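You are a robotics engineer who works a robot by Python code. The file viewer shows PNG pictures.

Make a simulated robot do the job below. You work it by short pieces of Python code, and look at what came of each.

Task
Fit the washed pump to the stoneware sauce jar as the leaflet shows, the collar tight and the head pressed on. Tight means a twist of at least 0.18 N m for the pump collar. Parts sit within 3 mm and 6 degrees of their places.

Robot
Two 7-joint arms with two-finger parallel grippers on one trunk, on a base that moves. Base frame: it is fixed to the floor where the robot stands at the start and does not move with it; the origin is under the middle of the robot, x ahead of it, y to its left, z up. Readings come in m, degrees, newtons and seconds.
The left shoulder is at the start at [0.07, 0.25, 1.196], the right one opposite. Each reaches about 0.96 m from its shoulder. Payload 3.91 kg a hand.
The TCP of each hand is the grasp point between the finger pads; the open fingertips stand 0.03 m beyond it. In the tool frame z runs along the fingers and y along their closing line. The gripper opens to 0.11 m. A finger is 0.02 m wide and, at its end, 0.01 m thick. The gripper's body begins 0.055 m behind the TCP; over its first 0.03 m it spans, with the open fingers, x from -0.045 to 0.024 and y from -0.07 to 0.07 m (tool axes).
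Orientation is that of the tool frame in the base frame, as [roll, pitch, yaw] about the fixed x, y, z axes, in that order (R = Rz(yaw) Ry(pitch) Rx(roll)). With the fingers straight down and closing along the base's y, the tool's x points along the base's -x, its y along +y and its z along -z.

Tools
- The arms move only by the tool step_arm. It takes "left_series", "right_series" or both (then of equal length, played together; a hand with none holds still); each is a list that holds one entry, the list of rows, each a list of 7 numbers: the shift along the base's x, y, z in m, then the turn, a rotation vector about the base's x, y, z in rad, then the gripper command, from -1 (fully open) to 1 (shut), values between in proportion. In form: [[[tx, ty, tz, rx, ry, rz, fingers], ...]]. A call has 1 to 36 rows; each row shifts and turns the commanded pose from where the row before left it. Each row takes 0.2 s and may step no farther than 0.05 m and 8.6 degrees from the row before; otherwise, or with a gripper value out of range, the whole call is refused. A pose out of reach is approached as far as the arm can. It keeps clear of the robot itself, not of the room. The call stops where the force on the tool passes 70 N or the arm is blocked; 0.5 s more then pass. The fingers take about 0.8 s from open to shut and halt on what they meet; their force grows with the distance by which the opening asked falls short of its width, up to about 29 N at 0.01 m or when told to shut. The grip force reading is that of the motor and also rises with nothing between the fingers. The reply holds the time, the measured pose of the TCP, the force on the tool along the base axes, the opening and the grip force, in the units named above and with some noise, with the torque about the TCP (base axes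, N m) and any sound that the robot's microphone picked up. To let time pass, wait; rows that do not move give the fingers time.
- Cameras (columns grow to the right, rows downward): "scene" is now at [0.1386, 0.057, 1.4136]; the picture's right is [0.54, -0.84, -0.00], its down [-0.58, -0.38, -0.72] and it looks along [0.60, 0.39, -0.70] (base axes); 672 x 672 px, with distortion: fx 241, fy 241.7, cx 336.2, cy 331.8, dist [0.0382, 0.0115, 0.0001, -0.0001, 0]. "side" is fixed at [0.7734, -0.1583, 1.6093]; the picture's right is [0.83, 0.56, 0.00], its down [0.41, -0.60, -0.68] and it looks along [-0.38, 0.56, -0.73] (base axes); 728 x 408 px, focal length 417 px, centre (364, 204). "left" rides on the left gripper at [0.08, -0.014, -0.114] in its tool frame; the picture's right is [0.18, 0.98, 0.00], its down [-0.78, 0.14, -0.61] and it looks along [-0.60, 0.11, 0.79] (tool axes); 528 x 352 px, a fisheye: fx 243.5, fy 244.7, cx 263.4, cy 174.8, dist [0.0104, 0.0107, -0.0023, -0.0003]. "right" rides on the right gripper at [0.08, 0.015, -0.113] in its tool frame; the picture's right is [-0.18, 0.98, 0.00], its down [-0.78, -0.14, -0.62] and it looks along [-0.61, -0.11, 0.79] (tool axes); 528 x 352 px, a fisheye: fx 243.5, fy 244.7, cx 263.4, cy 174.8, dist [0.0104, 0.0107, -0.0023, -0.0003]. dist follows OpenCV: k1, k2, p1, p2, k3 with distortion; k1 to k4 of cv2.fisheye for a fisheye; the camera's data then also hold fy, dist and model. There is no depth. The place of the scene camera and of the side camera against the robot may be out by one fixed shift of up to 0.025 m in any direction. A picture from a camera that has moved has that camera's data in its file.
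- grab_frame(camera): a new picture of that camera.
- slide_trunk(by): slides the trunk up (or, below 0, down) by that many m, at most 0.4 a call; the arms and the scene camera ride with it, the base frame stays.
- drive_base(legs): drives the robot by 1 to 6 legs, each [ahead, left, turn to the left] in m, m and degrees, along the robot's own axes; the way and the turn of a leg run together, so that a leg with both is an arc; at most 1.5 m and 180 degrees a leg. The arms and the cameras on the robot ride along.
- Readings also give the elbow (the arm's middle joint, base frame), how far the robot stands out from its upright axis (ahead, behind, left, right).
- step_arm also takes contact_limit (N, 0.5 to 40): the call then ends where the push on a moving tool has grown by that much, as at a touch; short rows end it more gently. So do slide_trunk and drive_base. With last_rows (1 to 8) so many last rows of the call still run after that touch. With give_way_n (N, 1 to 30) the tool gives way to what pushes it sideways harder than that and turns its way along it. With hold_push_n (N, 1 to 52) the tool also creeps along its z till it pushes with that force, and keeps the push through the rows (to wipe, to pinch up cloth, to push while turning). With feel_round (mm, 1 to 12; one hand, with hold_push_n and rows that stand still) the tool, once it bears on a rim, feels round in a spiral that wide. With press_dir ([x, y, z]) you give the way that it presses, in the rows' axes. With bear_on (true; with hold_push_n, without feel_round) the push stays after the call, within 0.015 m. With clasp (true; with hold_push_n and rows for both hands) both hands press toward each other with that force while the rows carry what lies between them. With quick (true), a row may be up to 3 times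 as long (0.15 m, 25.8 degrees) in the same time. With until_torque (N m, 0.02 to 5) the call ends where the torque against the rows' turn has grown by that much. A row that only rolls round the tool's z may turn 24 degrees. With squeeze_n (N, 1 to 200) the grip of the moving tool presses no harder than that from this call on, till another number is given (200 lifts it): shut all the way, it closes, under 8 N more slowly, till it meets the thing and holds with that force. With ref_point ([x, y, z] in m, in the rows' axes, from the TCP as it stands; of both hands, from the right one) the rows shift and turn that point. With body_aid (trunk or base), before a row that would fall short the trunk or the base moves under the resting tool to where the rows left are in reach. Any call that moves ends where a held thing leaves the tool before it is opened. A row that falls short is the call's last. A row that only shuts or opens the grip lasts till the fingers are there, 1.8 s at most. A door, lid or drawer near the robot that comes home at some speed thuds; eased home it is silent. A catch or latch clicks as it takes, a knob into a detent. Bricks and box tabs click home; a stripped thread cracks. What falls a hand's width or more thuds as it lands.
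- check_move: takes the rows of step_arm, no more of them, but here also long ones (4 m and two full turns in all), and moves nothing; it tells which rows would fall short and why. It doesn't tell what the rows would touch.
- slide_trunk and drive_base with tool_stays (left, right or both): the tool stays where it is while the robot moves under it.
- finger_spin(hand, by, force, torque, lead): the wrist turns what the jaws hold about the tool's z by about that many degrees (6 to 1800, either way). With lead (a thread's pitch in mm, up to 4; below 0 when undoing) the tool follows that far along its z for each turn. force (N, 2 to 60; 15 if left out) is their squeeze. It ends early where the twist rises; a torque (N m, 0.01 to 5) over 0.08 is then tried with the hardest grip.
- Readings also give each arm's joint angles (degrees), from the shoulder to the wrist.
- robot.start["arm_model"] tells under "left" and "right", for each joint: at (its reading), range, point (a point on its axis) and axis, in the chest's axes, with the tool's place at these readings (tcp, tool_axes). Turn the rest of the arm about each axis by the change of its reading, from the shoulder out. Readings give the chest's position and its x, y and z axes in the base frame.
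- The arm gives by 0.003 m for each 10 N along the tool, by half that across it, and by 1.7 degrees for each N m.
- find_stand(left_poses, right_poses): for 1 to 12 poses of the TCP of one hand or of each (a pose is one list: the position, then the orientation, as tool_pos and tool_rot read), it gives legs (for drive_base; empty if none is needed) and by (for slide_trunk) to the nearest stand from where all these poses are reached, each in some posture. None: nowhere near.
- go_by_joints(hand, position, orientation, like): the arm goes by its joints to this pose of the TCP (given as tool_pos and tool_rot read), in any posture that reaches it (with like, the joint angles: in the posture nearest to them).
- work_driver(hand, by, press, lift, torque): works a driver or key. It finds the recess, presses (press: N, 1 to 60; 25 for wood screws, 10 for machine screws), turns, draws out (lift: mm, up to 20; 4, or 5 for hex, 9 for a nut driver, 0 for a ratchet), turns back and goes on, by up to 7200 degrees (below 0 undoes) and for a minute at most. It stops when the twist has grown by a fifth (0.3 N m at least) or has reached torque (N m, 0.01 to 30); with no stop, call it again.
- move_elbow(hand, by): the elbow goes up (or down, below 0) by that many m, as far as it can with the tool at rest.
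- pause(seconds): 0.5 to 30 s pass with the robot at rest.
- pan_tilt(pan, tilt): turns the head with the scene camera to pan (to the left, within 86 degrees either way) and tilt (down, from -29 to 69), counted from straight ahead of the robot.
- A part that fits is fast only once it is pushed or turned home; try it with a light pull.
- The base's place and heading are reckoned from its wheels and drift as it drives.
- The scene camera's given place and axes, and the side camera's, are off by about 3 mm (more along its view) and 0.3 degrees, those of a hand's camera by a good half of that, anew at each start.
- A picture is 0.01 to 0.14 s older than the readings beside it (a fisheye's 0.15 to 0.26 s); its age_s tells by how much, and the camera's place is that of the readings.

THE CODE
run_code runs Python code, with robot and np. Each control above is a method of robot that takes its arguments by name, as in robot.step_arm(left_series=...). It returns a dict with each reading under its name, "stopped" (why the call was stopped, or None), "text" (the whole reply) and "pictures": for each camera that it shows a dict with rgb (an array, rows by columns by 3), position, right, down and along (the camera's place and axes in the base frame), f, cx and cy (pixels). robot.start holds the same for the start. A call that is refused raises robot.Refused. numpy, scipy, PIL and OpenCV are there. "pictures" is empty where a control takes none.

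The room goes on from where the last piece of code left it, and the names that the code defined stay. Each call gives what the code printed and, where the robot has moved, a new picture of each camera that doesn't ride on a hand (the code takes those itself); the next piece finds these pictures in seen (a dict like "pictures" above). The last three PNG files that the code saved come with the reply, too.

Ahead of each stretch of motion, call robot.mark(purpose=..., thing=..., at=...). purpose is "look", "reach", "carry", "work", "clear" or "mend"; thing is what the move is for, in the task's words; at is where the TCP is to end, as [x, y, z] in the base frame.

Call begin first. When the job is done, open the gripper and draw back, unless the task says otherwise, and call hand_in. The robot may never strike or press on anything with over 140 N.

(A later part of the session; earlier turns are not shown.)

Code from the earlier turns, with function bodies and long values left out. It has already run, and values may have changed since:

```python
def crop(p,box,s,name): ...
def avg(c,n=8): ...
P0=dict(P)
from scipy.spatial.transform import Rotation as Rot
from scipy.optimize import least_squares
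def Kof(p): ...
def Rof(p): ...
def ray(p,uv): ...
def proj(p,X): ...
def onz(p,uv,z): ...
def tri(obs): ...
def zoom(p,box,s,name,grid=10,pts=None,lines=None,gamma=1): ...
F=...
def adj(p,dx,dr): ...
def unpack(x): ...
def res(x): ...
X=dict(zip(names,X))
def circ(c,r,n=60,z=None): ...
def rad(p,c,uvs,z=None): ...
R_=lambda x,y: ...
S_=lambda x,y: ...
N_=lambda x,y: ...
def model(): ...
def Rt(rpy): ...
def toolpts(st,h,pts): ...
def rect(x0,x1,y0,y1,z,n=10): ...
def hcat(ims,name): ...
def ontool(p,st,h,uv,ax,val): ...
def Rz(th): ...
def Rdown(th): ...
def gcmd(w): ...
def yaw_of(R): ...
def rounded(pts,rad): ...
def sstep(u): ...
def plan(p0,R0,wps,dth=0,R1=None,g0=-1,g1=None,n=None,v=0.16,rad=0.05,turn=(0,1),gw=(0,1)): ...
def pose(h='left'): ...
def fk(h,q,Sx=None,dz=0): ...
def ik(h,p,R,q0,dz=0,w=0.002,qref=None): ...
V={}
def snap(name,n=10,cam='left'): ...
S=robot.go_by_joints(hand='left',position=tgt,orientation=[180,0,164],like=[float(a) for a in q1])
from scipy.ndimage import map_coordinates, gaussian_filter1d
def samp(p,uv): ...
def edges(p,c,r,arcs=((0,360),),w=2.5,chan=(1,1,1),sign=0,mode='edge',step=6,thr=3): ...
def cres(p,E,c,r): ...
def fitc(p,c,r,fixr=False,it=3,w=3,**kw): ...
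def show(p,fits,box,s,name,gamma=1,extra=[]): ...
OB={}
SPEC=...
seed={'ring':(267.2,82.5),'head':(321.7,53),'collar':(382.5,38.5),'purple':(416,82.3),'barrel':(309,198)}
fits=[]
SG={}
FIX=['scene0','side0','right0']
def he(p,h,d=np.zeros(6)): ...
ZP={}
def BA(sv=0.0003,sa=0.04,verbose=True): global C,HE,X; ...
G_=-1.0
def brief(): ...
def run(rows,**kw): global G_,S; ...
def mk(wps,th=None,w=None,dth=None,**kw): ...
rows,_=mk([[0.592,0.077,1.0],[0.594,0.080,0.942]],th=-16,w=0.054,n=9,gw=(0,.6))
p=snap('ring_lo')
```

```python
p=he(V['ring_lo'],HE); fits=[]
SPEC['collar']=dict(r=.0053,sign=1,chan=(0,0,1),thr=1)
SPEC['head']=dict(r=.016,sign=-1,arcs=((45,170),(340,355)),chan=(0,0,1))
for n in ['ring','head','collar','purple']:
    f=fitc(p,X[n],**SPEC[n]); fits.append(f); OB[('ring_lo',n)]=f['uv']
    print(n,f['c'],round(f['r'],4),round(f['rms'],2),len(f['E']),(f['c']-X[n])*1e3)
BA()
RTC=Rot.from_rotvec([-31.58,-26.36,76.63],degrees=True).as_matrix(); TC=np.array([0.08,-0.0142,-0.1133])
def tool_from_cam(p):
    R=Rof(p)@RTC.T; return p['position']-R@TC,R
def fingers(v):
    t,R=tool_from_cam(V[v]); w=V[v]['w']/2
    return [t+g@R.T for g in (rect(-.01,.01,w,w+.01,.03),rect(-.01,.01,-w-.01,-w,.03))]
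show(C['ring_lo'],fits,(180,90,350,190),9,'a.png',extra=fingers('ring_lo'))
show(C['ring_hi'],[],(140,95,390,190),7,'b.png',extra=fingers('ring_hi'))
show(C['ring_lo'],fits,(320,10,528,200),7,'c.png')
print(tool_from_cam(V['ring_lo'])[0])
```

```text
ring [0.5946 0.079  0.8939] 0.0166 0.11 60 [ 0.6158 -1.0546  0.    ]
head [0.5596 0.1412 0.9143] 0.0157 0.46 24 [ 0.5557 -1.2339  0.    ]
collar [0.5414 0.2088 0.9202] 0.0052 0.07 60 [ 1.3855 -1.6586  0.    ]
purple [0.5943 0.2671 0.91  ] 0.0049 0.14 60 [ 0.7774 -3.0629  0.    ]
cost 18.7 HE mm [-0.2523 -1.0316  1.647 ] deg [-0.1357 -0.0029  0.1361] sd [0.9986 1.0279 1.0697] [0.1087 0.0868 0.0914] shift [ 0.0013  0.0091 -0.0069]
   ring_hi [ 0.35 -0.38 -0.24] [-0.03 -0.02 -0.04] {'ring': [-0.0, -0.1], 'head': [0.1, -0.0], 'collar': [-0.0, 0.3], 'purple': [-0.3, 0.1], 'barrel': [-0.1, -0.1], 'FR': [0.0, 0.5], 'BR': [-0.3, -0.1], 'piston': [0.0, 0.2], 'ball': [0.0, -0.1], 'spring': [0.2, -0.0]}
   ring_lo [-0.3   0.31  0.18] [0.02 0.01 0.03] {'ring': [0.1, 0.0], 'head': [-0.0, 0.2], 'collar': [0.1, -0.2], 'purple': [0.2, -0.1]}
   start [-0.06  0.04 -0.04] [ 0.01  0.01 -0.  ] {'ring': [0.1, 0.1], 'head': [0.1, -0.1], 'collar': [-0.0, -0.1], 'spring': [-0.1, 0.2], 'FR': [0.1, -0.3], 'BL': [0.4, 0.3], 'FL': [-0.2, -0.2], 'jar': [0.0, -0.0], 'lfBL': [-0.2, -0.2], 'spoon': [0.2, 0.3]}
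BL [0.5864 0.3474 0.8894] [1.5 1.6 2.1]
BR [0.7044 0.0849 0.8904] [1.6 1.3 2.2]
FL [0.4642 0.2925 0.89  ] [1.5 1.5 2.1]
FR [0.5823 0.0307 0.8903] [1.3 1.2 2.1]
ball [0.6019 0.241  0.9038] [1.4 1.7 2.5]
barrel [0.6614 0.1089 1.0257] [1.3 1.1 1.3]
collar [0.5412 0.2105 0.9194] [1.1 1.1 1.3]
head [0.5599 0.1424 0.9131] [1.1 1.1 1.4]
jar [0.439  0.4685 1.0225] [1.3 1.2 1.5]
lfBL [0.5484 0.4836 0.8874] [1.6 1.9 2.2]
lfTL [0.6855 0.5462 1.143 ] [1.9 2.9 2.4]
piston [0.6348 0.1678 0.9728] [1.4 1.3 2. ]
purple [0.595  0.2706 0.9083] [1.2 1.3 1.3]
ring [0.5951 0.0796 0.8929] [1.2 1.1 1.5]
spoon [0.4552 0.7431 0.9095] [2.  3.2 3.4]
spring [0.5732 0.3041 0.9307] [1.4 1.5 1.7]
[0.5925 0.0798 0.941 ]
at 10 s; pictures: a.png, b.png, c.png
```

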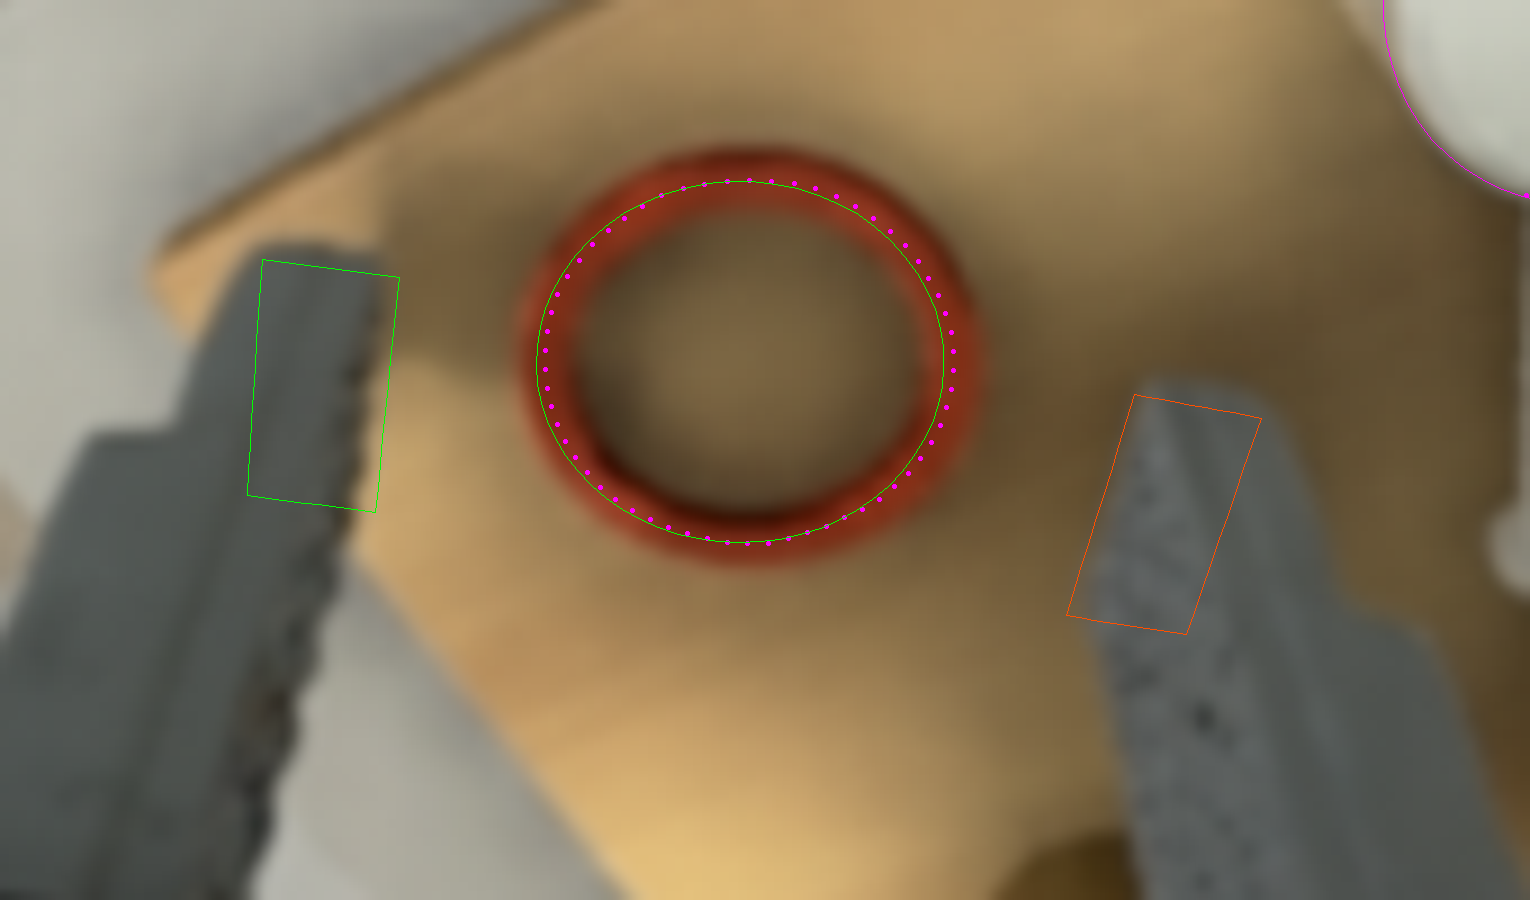

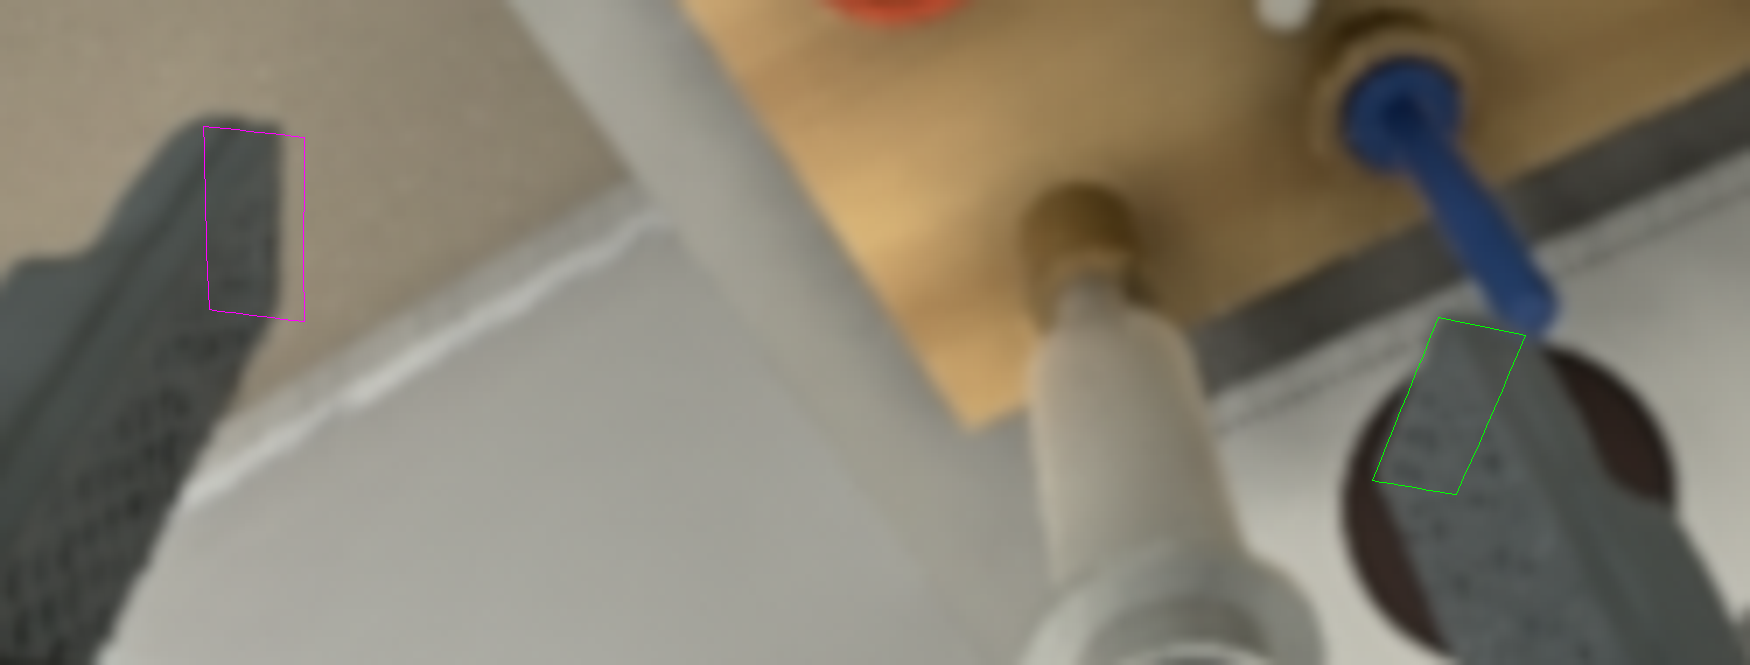

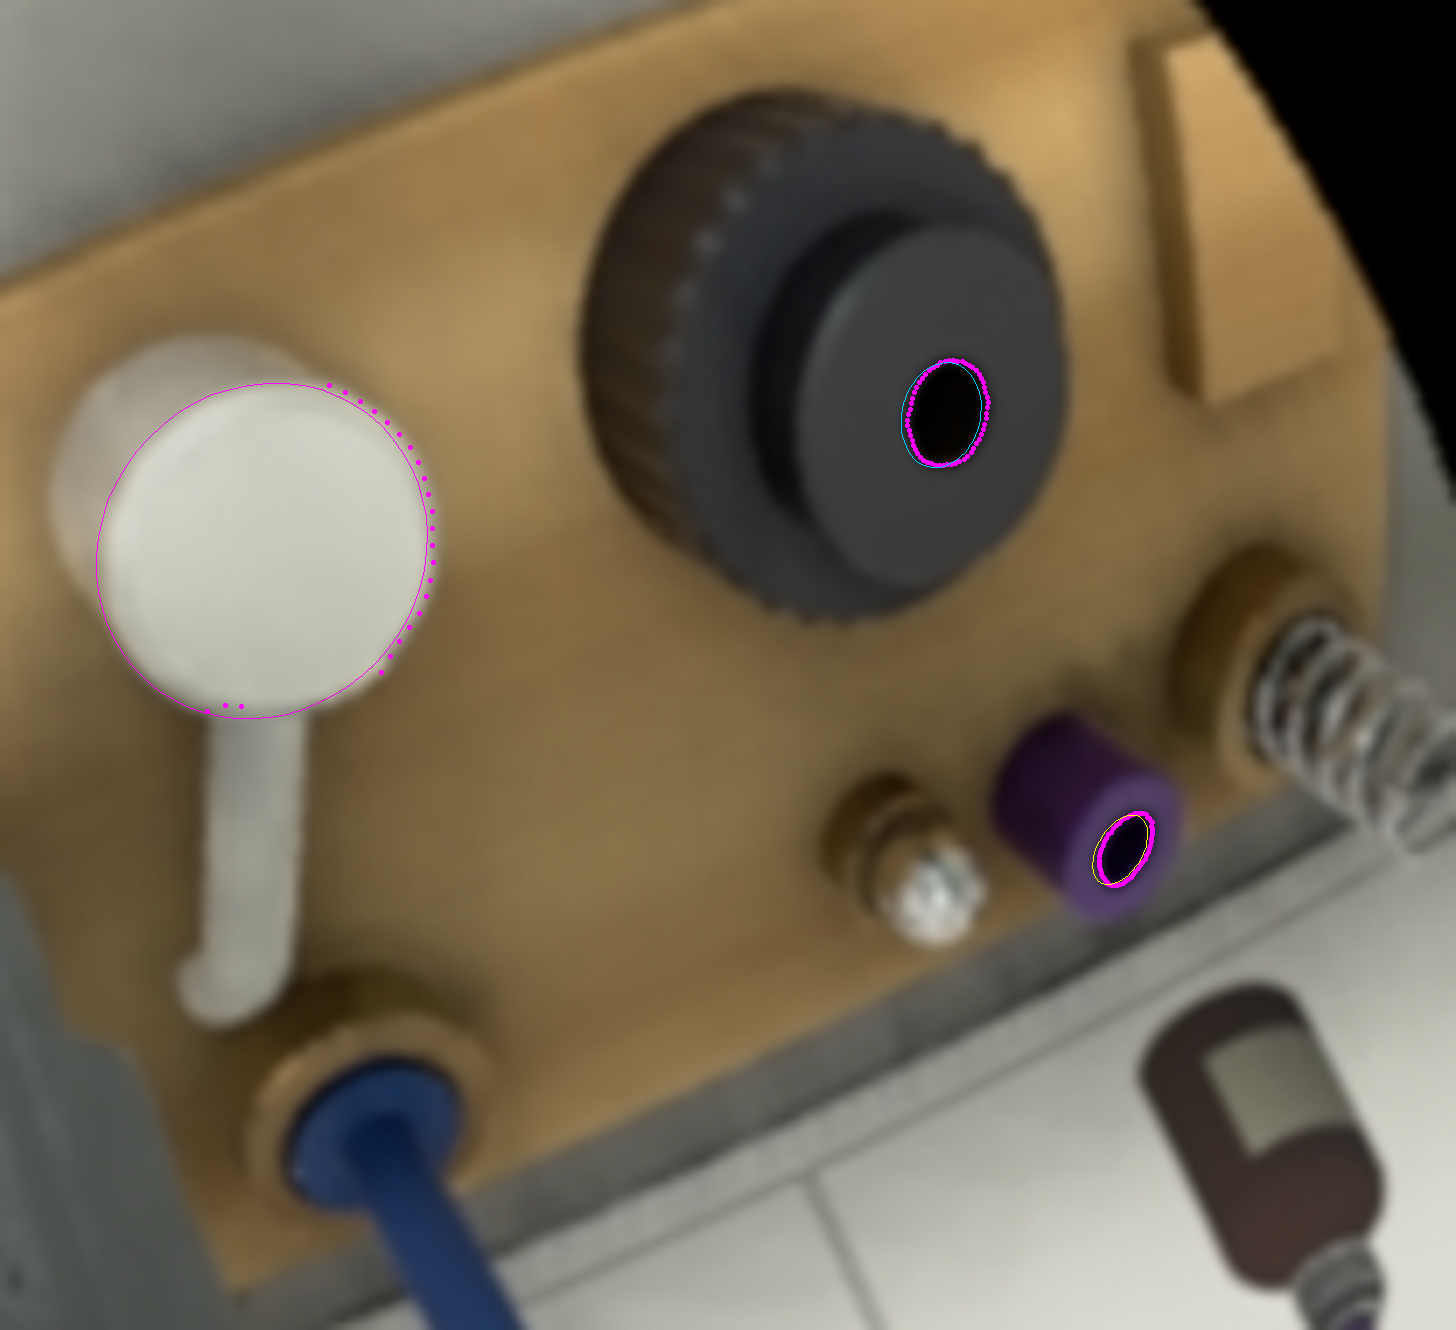

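```python
def row(d=(0,0,0),r=(0,0,0),g=None): return [*map(float,d),*map(float,r),float(G_ if g is None else g)]
g=gcmd(0.047)
rows=[row((.0012,-.0002,-.005),g=g) for _ in range(3)]+[row((0,0,-.0025),g=g)]+[row((0,0,-.001),g=g) for _ in range(9)]
run(rows,contact_limit=3)
p=snap('ring_touch'); print(tool_from_cam(p)[0])
f=fitc(he(p,HE),X['ring'],w=4,**SPEC['ring']); print(f['c'],f['r'])
show(he(p,HE),[f],(180,90,350,190),9,'a.png',extra=fingers('ring_touch'))
```

```text
t 12.9 stop stopped in row 12 (left hand): the force on the tool changed by as much as was asked; the commanded pose now lies on the row's line, as far along as the tool got pos [0.5955, 0.0796, 0.9194] rot [179.9, 0.0, 164.2] F [-0.3, -0.6, 0.0] T [-0.03, -0.03, 0.0] w 0.0472 gf 0.1 q [90.7, 25.8, -103.4, 94.1, 89.4, -76.9, 52.5] chest [0.0046, -0.0005, 1.197]
  >> left joints allow a turn about the tool's z of: [220.0, -120.0]
  >> stopped in row 12 (left hand): the force on the tool changed by as much as was asked; the commanded pose now lies on the row's line, as far along as the tool got
[0.5954 0.0797 0.9179]
[0.5944 0.0803 0.8929] 0.016654127725743397
at 13 s; pictures: scene, side, a.png
```

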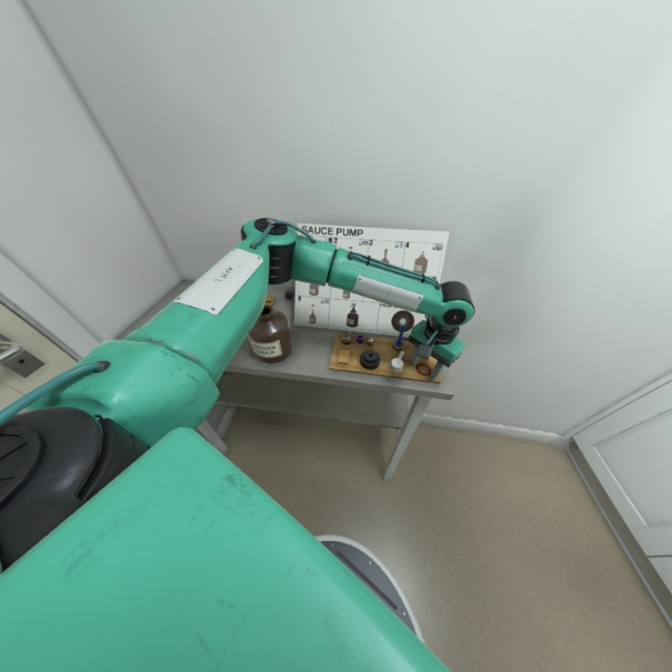

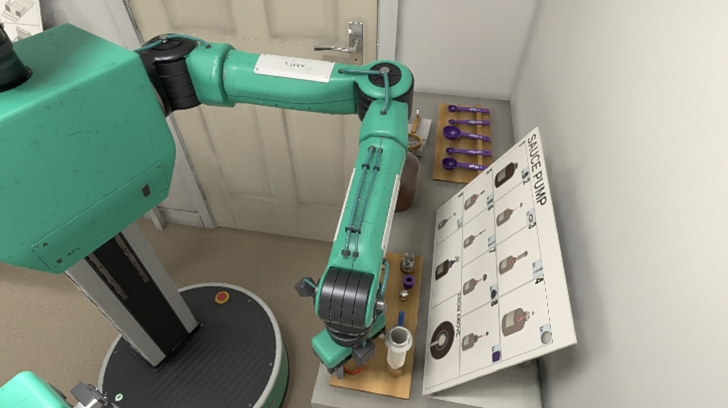

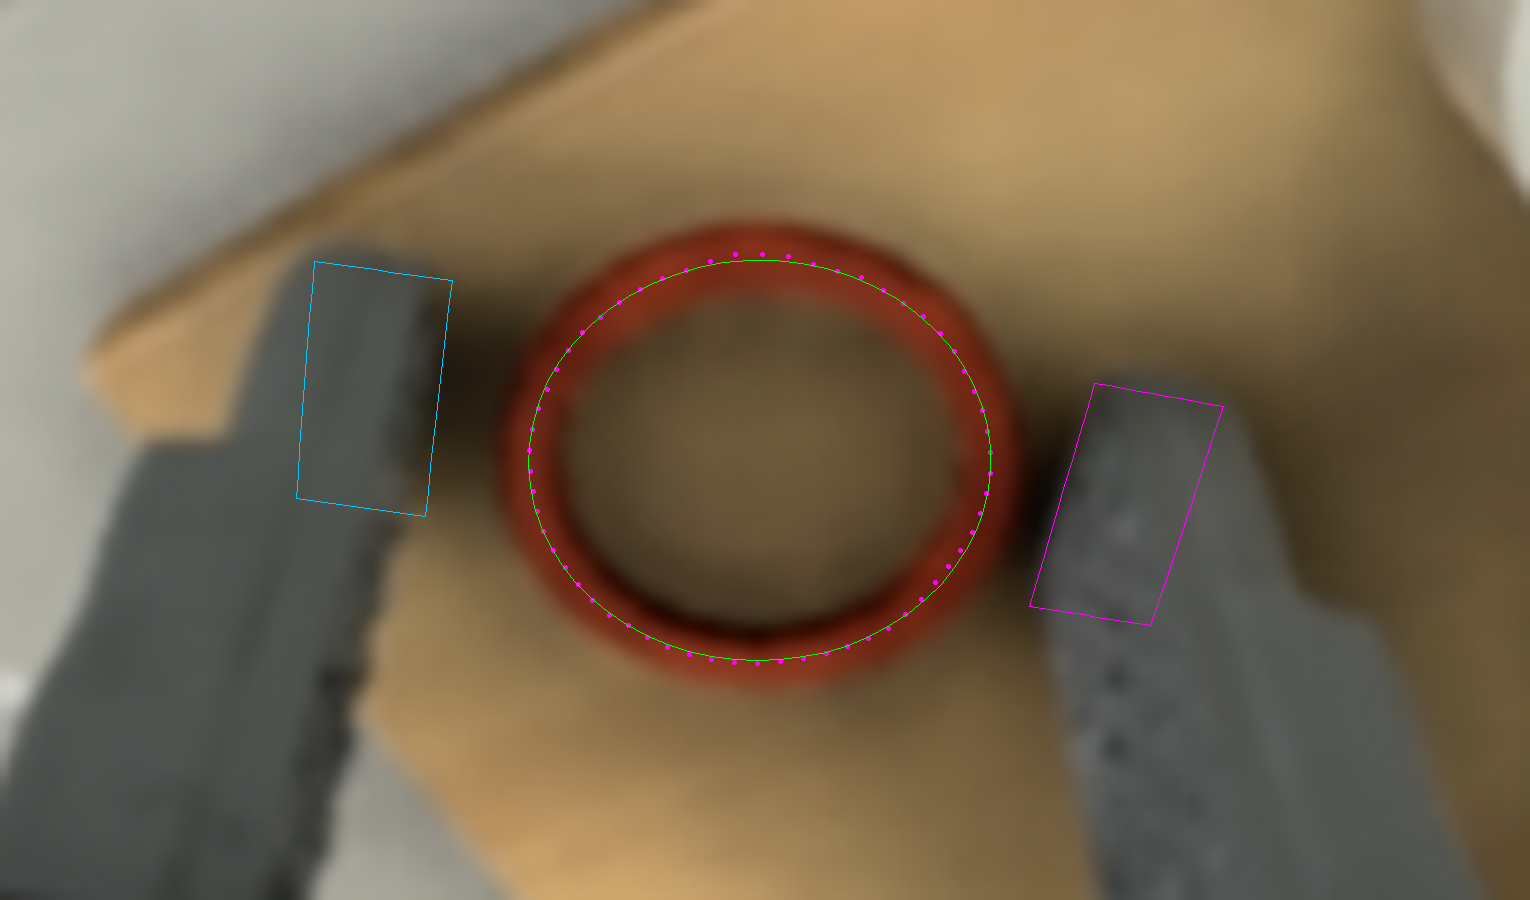

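```python
run([row(g=1)],squeeze_n=8)
p=snap('ring_held'); print(tool_from_cam(p)[0])
f=fitc(he(p,HE),X['ring'],w=4,**SPEC['ring']); print(f['c'],f['r'])
show(he(p,HE),[f],(180,90,350,190),9,'a.png',extra=fingers('ring_held'))
p0,_=pose()
rows,PP=mk([p0+[-.004,-.002,.09],[0.50,0.30,1.105],[X['jar'][0],X['jar'][1],1.10],[X['jar'][0],X['jar'][1],1.066]],th=-16,n=22,rad=[.06,.1,.03])
print(PP); print(robot.check_move(left_series=[rows])['text'])
```

```text
t 14.1 stop None pos [0.5955, 0.0796, 0.9193] rot [179.9, -0.1, 164.2] F [-0.8, 0.2, 0.6] T [-0.02, -0.01, -0.02] w 0.0374 gf 7.7 q [90.6, 25.8, -103.3, 94.0, 89.5, -76.9, 52.4] chest [0.0045, -0.0003, 1.197]
  >> left joints allow a turn about the tool's z of: [220.0, -120.0]
[0.5954 0.0797 0.9177]
[0.5946 0.0789 0.8929] 0.016755578631331168
[[0.5955 0.0796 0.9193]
 [0.5954 0.0795 0.9225]
 [0.5949 0.0793 0.9317]
 [0.5943 0.079  0.9464]
 [0.593  0.0797 0.9658]
 [0.5896 0.0852 0.9885]
 [0.583  0.0992 1.0109]
 [0.5733 0.122  1.0281]
 [0.5617 0.15   1.0405]
 [0.5495 0.1797 1.0532]
 [0.5368 0.2105 1.0665]
 [0.5239 0.2421 1.079 ]
 [0.511  0.2745 1.0892]
 [0.4983 0.3071 1.0966]
 [0.4861 0.3392 1.101 ]
 [0.4747 0.3698 1.1026]
 [0.4644 0.3983 1.1021]
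 [0.4551 0.424  1.1013]
 [0.447  0.4463 1.1003]
 [0.4412 0.4623 1.0917]
 [0.4392 0.4678 1.0784]
 [0.439  0.4685 1.0692]
 [0.439  0.4685 1.066 ]]
every row is in reach
at 14 s; pictures: scene, side, a.png
```

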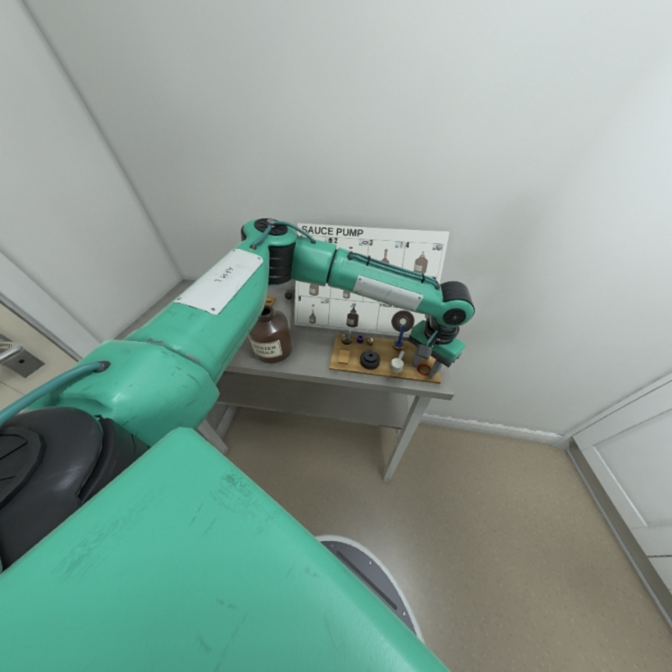

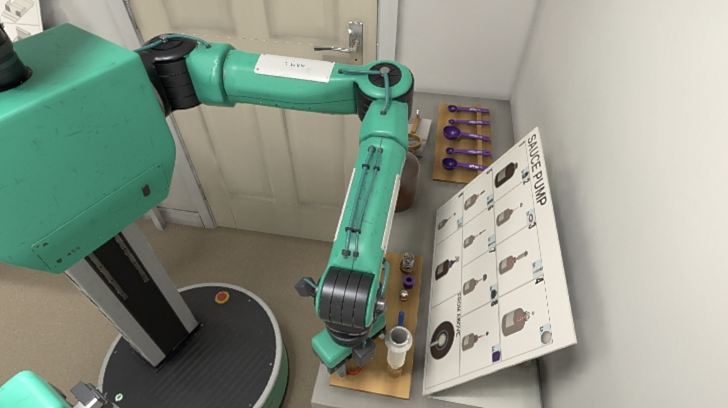

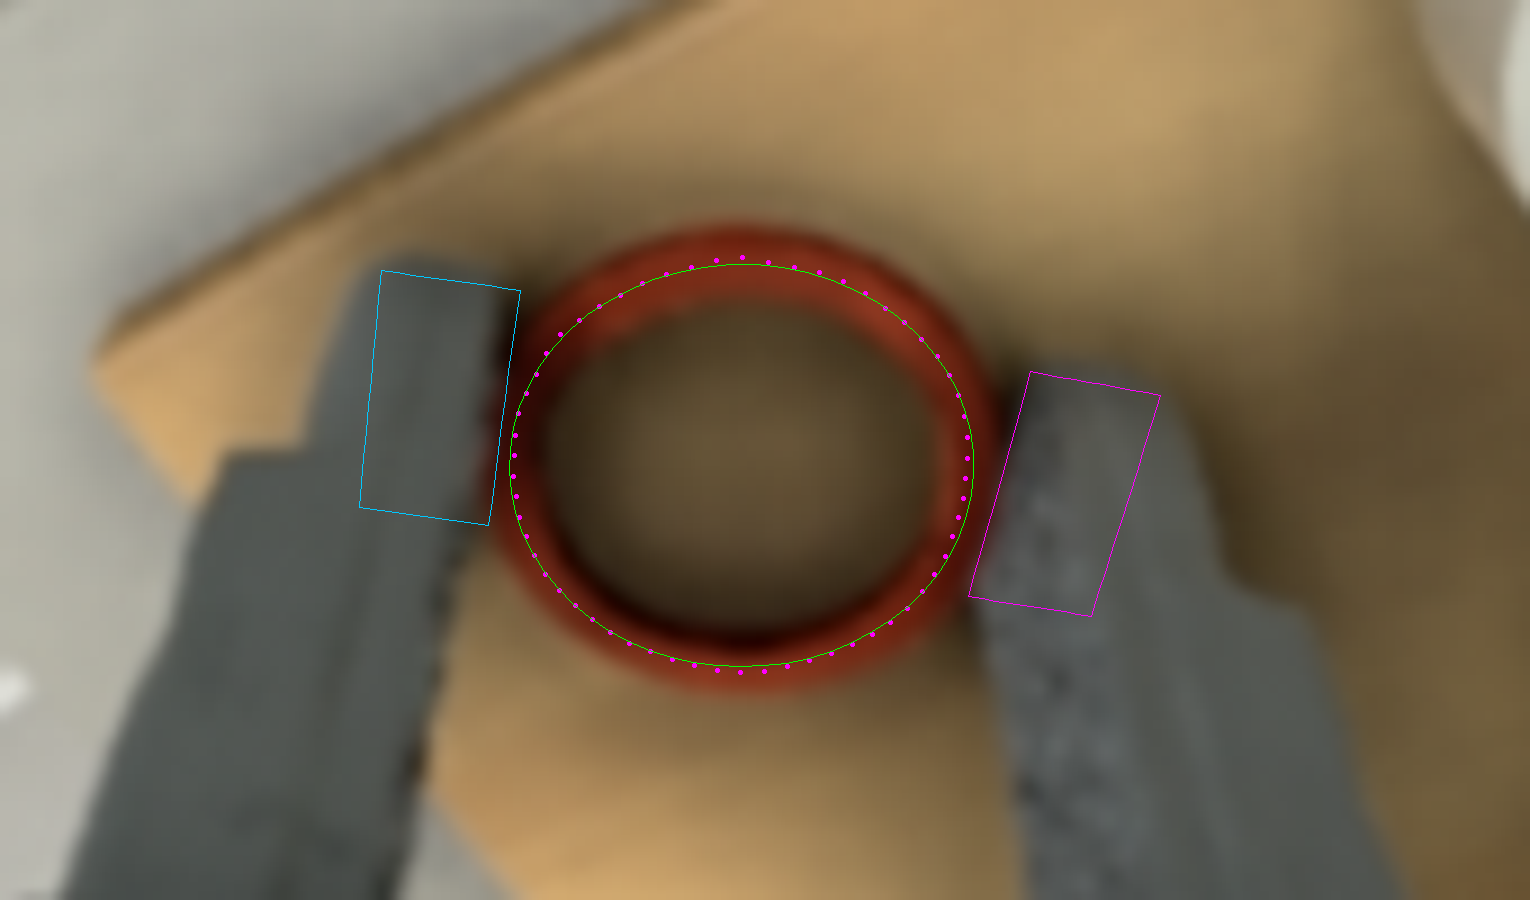

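```python
robot.mark(purpose='carry',thing='pump gasket onto the jar neck',at=[0.439,0.4685,1.052])
run(rows)
p=snap('ring_jar'); print(tool_from_cam(p)[0])
crop(p,(0,0,528,352),2.5,'b.png')
show(he(p,HE),[],(180,70,350,190),9,'a.png',extra=[circ(X['jar'],.015),circ(X['jar'],.022)],gamma=.7)
```

```text
t 19.4 stop None pos [0.4403, 0.4696, 1.0649] rot [179.9, -0.1, 164.2] F [0.9, -0.5, 0.7] T [-0.02, 0.0, 0.01] w 0.0374 gf 7.4 q [105.5, 86.2, -96.2, 118.4, 95.2, -97.6, 16.6] chest [0.0044, 0.0013, 1.196]
  >> left joints allow a turn about the tool's z of: [180.0, -150.0]
[0.4406 0.4689 1.0659]
at 19 s; pictures: scene, side, b.png, a.png
```

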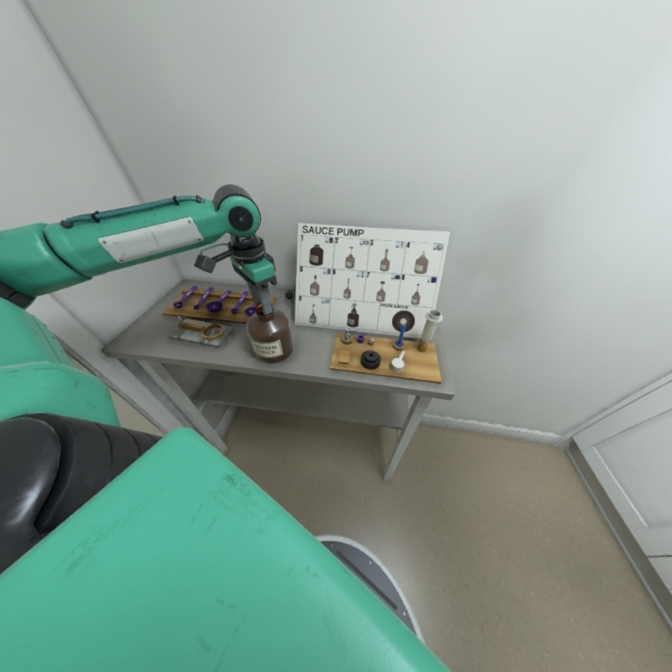

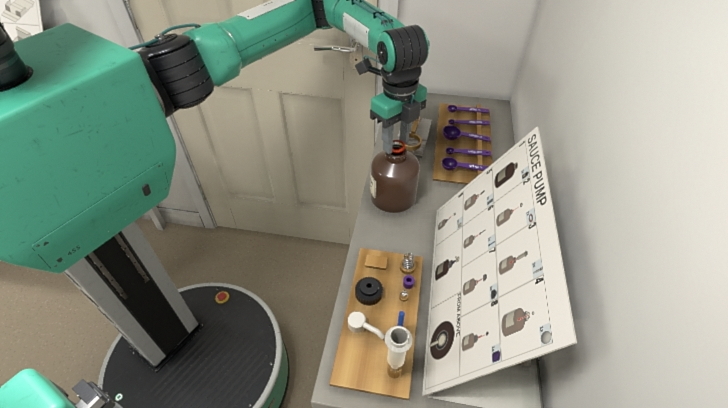

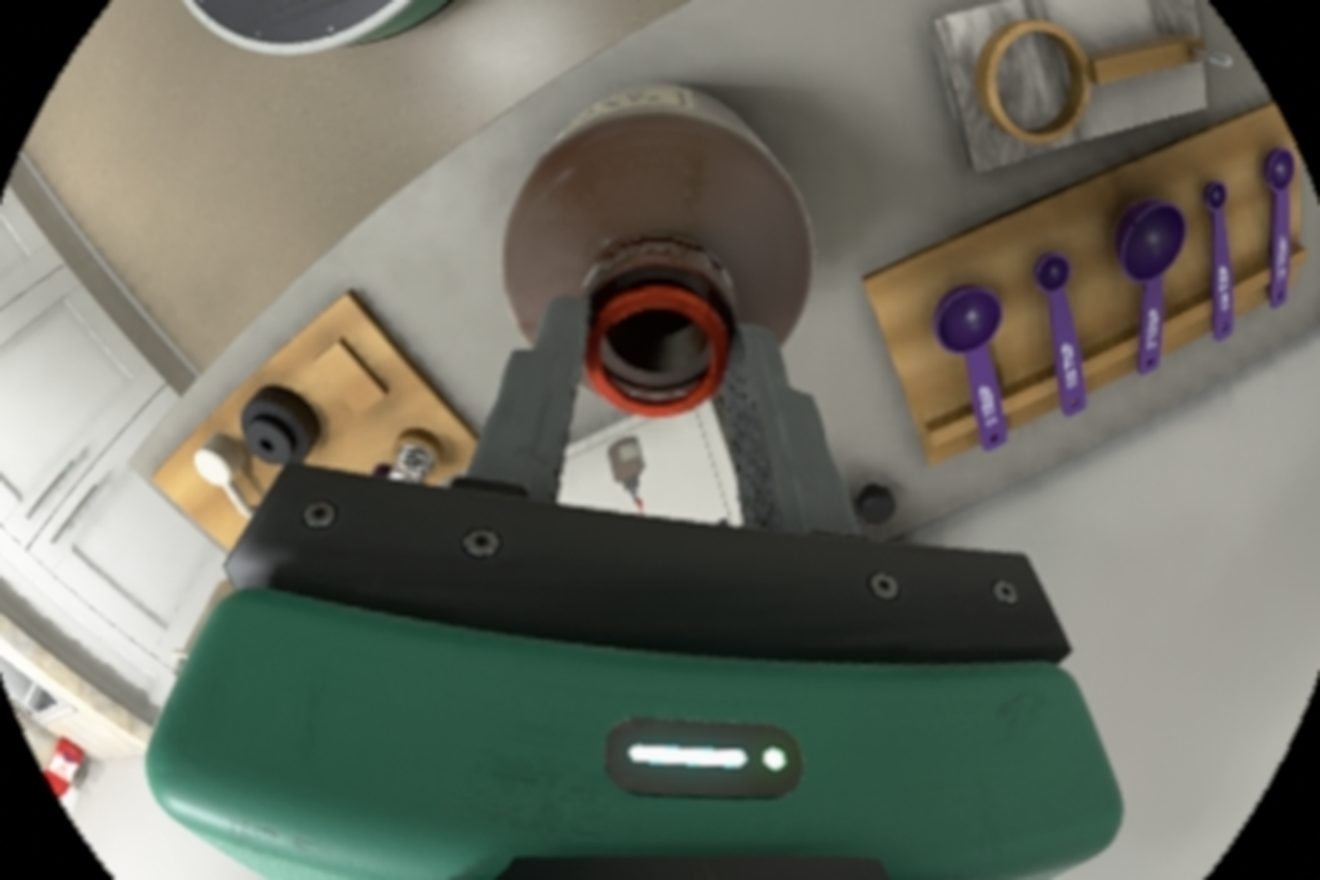

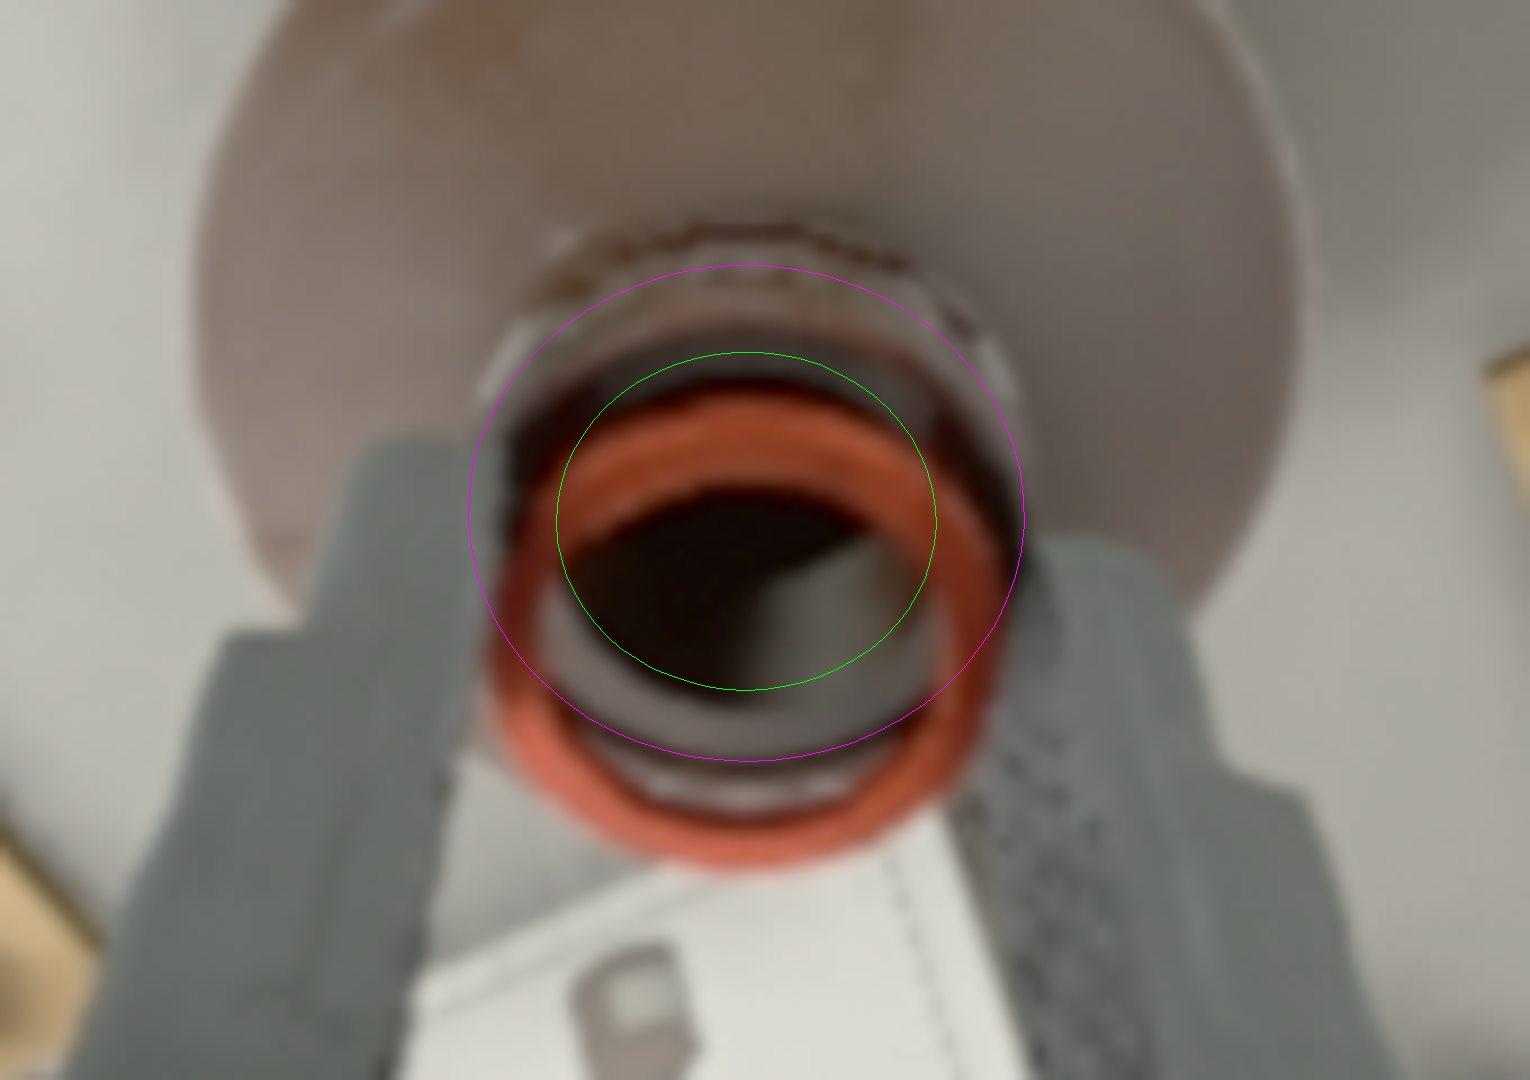

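```python
p=he(V['ring_jar'],HE)
def enh(p,box,s,name,lo=0,hi=120,lines=None,pts=None,grid=10):
    a=np.clip((p['img'] if 'img' in p else p['rgb'].astype(float))-lo,0,hi-lo)/(hi-lo)*255
    return zoom(a.astype(np.uint8),box,s,name,lines=lines,pts=pts,grid=grid,gamma=.8)
enh(p,(222,85,302,172),14,'a.png')
def side(n=12):
    ps=[robot.grab_frame(camera='side')['pictures']['side']['rgb'].astype(np.float32) for _ in range(n)]
    q=dict(C['side0']); q['img']=np.mean(ps,0); q['rgb']=q['img'].round().astype(np.uint8); return q
sd1=side()
t,R=tool_from_cam(V['ring_jar'])
f=fitc(p,t+[0,0,-.0255],w=4,**SPEC['ring']); print('ring',f['c'],f['r'],f['uv'])
f2=fitc(sd1,f['c'],w=2,fixr=True,**SPEC['ring']); print('ring side',f2['c'])
print(tri([(p,f['uv']),(sd1,f2['uv'])]))
enh(sd1,(375,130,420,170),25,'b.png',hi=180,lines=[proj(sd1,circ(f['c'],.0167)),proj(sd1,circ(X['jar'],.015)),proj(sd1,circ(X['jar'],.0215))])
```

```text
ring [0.4399 0.4681 1.0404] 0.016846944853073916 [261.9758 142.0204]
ring side [0.4391 0.465  1.0404]
(array([0.4392, 0.4672, 1.0396]), [array([-1.4, -1.3]), array([ 0.6, -0.2])])
at 19 s; pictures: a.png, b.png
```

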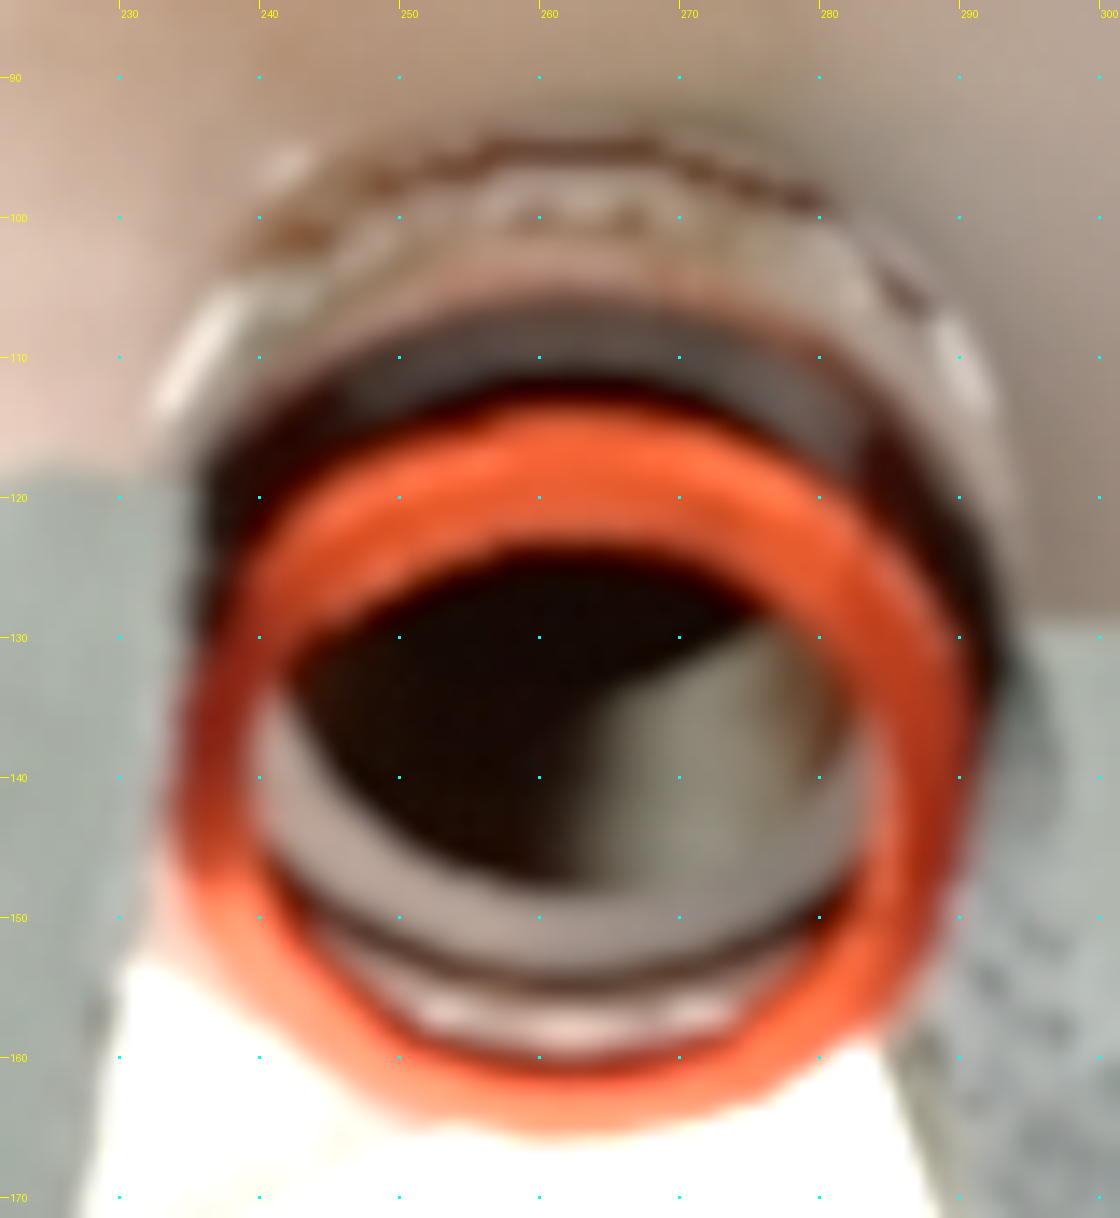

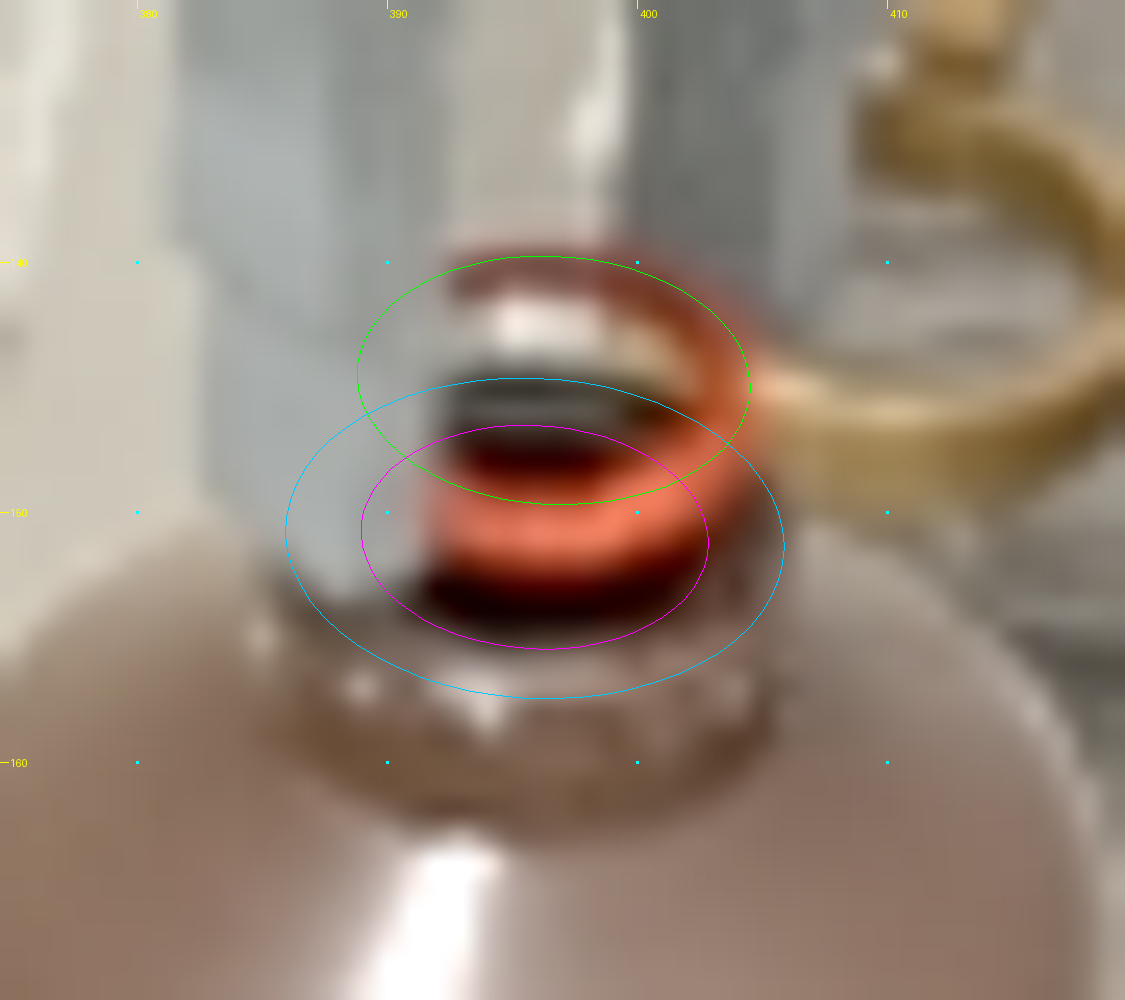

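```python
def fitpts(p,E,z,r=None):
    E=np.array(E,float); Q=onz(p,E,z); c=Q.mean(0); r0=r or np.linalg.norm(Q-c,axis=1).mean()
    s=least_squares(lambda x:cres(p,E,np.r_[x[:2]/1e3,z],r or x[2]/1e3),np.r_[c[:2],r0]*1e3,loss='soft_l1',f_scale=.3)
    c=np.r_[s.x[:2]/1e3,z]; return dict(c=c,r=r or s.x[2]/1e3,E=E,rms=float(np.sqrt(np.mean(s.fun**2))),uv=proj(p,c))
Z=lambda x,y:(222+x/14-.5,85+y/14-.5)
fa=fitpts(p,[Z(275,690),Z(350,800),Z(450,865),Z(550,888),Z(845,755),Z(570,378),Z(400,415),Z(740,415),Z(830,475)],1.0225)
fb=fitpts(p,[Z(570,297),Z(400,335),Z(760,330),Z(880,410),Z(570,1000),Z(420,972),Z(720,975),Z(320,920),Z(810,930)],1.0245)
for f_ in (fa,fb): print(f_['c'],f_['r'],f_['rms'],f_['uv'])
OB[('ring_jar','jar')]=fa['uv']; SG[('ring_jar','jar')]=.3
fc=fitc(p,X['collar'],**SPEC['collar']); OB[('ring_jar','collar')]=fc['uv']
OB[('ring_jar','FL')]=np.array([350/2.5-.5,293/2.5-.5]); SG[('ring_jar','FL')]=.8
q=he(V['ring_touch'],HE)
for n in ['ring','collar','purple']:
    OB[('ring_touch',n)]=fitc(q,X[n],w=4,**SPEC[n])['uv']
BA(sv=0.0006,sa=0.06)
pc=C['ring_jar']
print('ring in hand', [ (z,fitpts(pc,f['E'],z)['c'],fitpts(pc,f['E'],z)['r']) for z in (1.038,1.040)])
print('cam heights: touch',C['ring_touch']['position'][2]-X['ring'][2],'now',pc['position'][2])
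show(p,[fa,fb,f],(222,85,302,172),14,'a.png',gamma=.6)
```

```text
[0.4407 0.4686 1.0225] 0.01521276015411756 0.517933705599184 [262.7927 130.2466]
[0.4411 0.4686 1.0245] 0.02019861323113361 0.20214830054922875 [262.8674 132.1012]
cost 20.0 HE mm [-0.6845 -1.061   1.5448] deg [-0.1149  0.0393  0.1968] sd [1.0045 1.0301 1.0687] [0.114  0.0901 0.0894] shift [ 0.0016  0.0084 -0.0069]
   ring_hi [ 0.58 -0.44 -0.78] [-0.03 -0.02 -0.05] {'ring': [0.0, -0.1], 'head': [0.1, -0.1], 'collar': [0.0, 0.2], 'purple': [-0.2, 0.1], 'barrel': [-0.1, -0.1], 'FR': [0.0, 0.5], 'BR': [-0.3, -0.1], 'piston': [0.1, 0.2], 'ball': [0.0, -0.1], 'spring': [0.2, -0.0]}
   ring_jar [-0.62  0.03 -0.18] [-0.01  0.01  0.01] {'jar': [0.0, -0.2], 'collar': [0.0, 0.1], 'FL': [-0.6, -0.2]}
   ring_lo [-0.25  0.45 -0.29] [ 0.01 -0.    0.06] {'ring': [0.2, 0.0], 'head': [-0.1, 0.2], 'collar': [-0.1, -0.2], 'purple': [0.2, -0.0]}
   ring_touch [ 0.01 -0.23  0.9 ] [ 0.01 -0.   -0.02] {'ring': [-0.1, -0.0], 'collar': [0.1, 0.1], 'purple': [-0.0, -0.0]}
   start [ 0.26  0.11 -0.05] [ 0.03 -0.   -0.02] {'ring': [0.1, 0.1], 'head': [0.0, -0.1], 'collar': [0.0, -0.2], 'spring': [-0.1, 0.2], 'FR': [0.0, -0.3], 'BL': [0.4, 0.3], 'FL': [0.2, -0.1], 'jar': [-0.1, 0.2], 'lfBL': [-0.2, -0.2], 'spoon': [0.2, 0.3]}
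BL [0.5867 0.3475 0.889 ] [1.5 1.6 2.1]
BR [0.7046 0.0848 0.8896] [1.6 1.3 2.2]
FL [0.4647 0.2933 0.8888] [1.4 1.4 1.8]
FR [0.5823 0.0305 0.8895] [1.3 1.2 2.1]
ball [0.602  0.2411 0.9032] [1.4 1.7 2.5]
barrel [0.6616 0.1086 1.0251] [1.2 1.1 1.3]
collar [0.5412 0.2106 0.9186] [1.1 1.1 1.2]
head [0.5599 0.1424 0.9125] [1.1 1.1 1.4]
jar [0.4394 0.4684 1.0229] [1.2 1.1 1.4]
lfBL [0.5487 0.4838 0.8872] [1.6 1.8 2.3]
lfTL [0.6861 0.546  1.1432] [1.8 2.9 2.4]
piston [0.635  0.1677 0.9722] [1.4 1.3 2. ]
purple [0.5951 0.2706 0.9079] [1.2 1.3 1.3]
ring [0.5952 0.0796 0.8922] [1.2 1.1 1.5]
spoon [0.4557 0.7434 0.9099] [1.9 3.2 3.3]
spring [0.5734 0.3041 0.9303] [1.3 1.5 1.7]
ring in hand [(1.038, array([0.4403, 0.4677, 1.038 ]), np.float64(0.01711294494577388)), (1.04, array([0.4392, 0.4678, 1.04  ]), np.float64(0.016867161513882678))]
cam heights: touch 0.13807619034445628 now 1.1772522320906196
at 19 s; pictures: a.png
```

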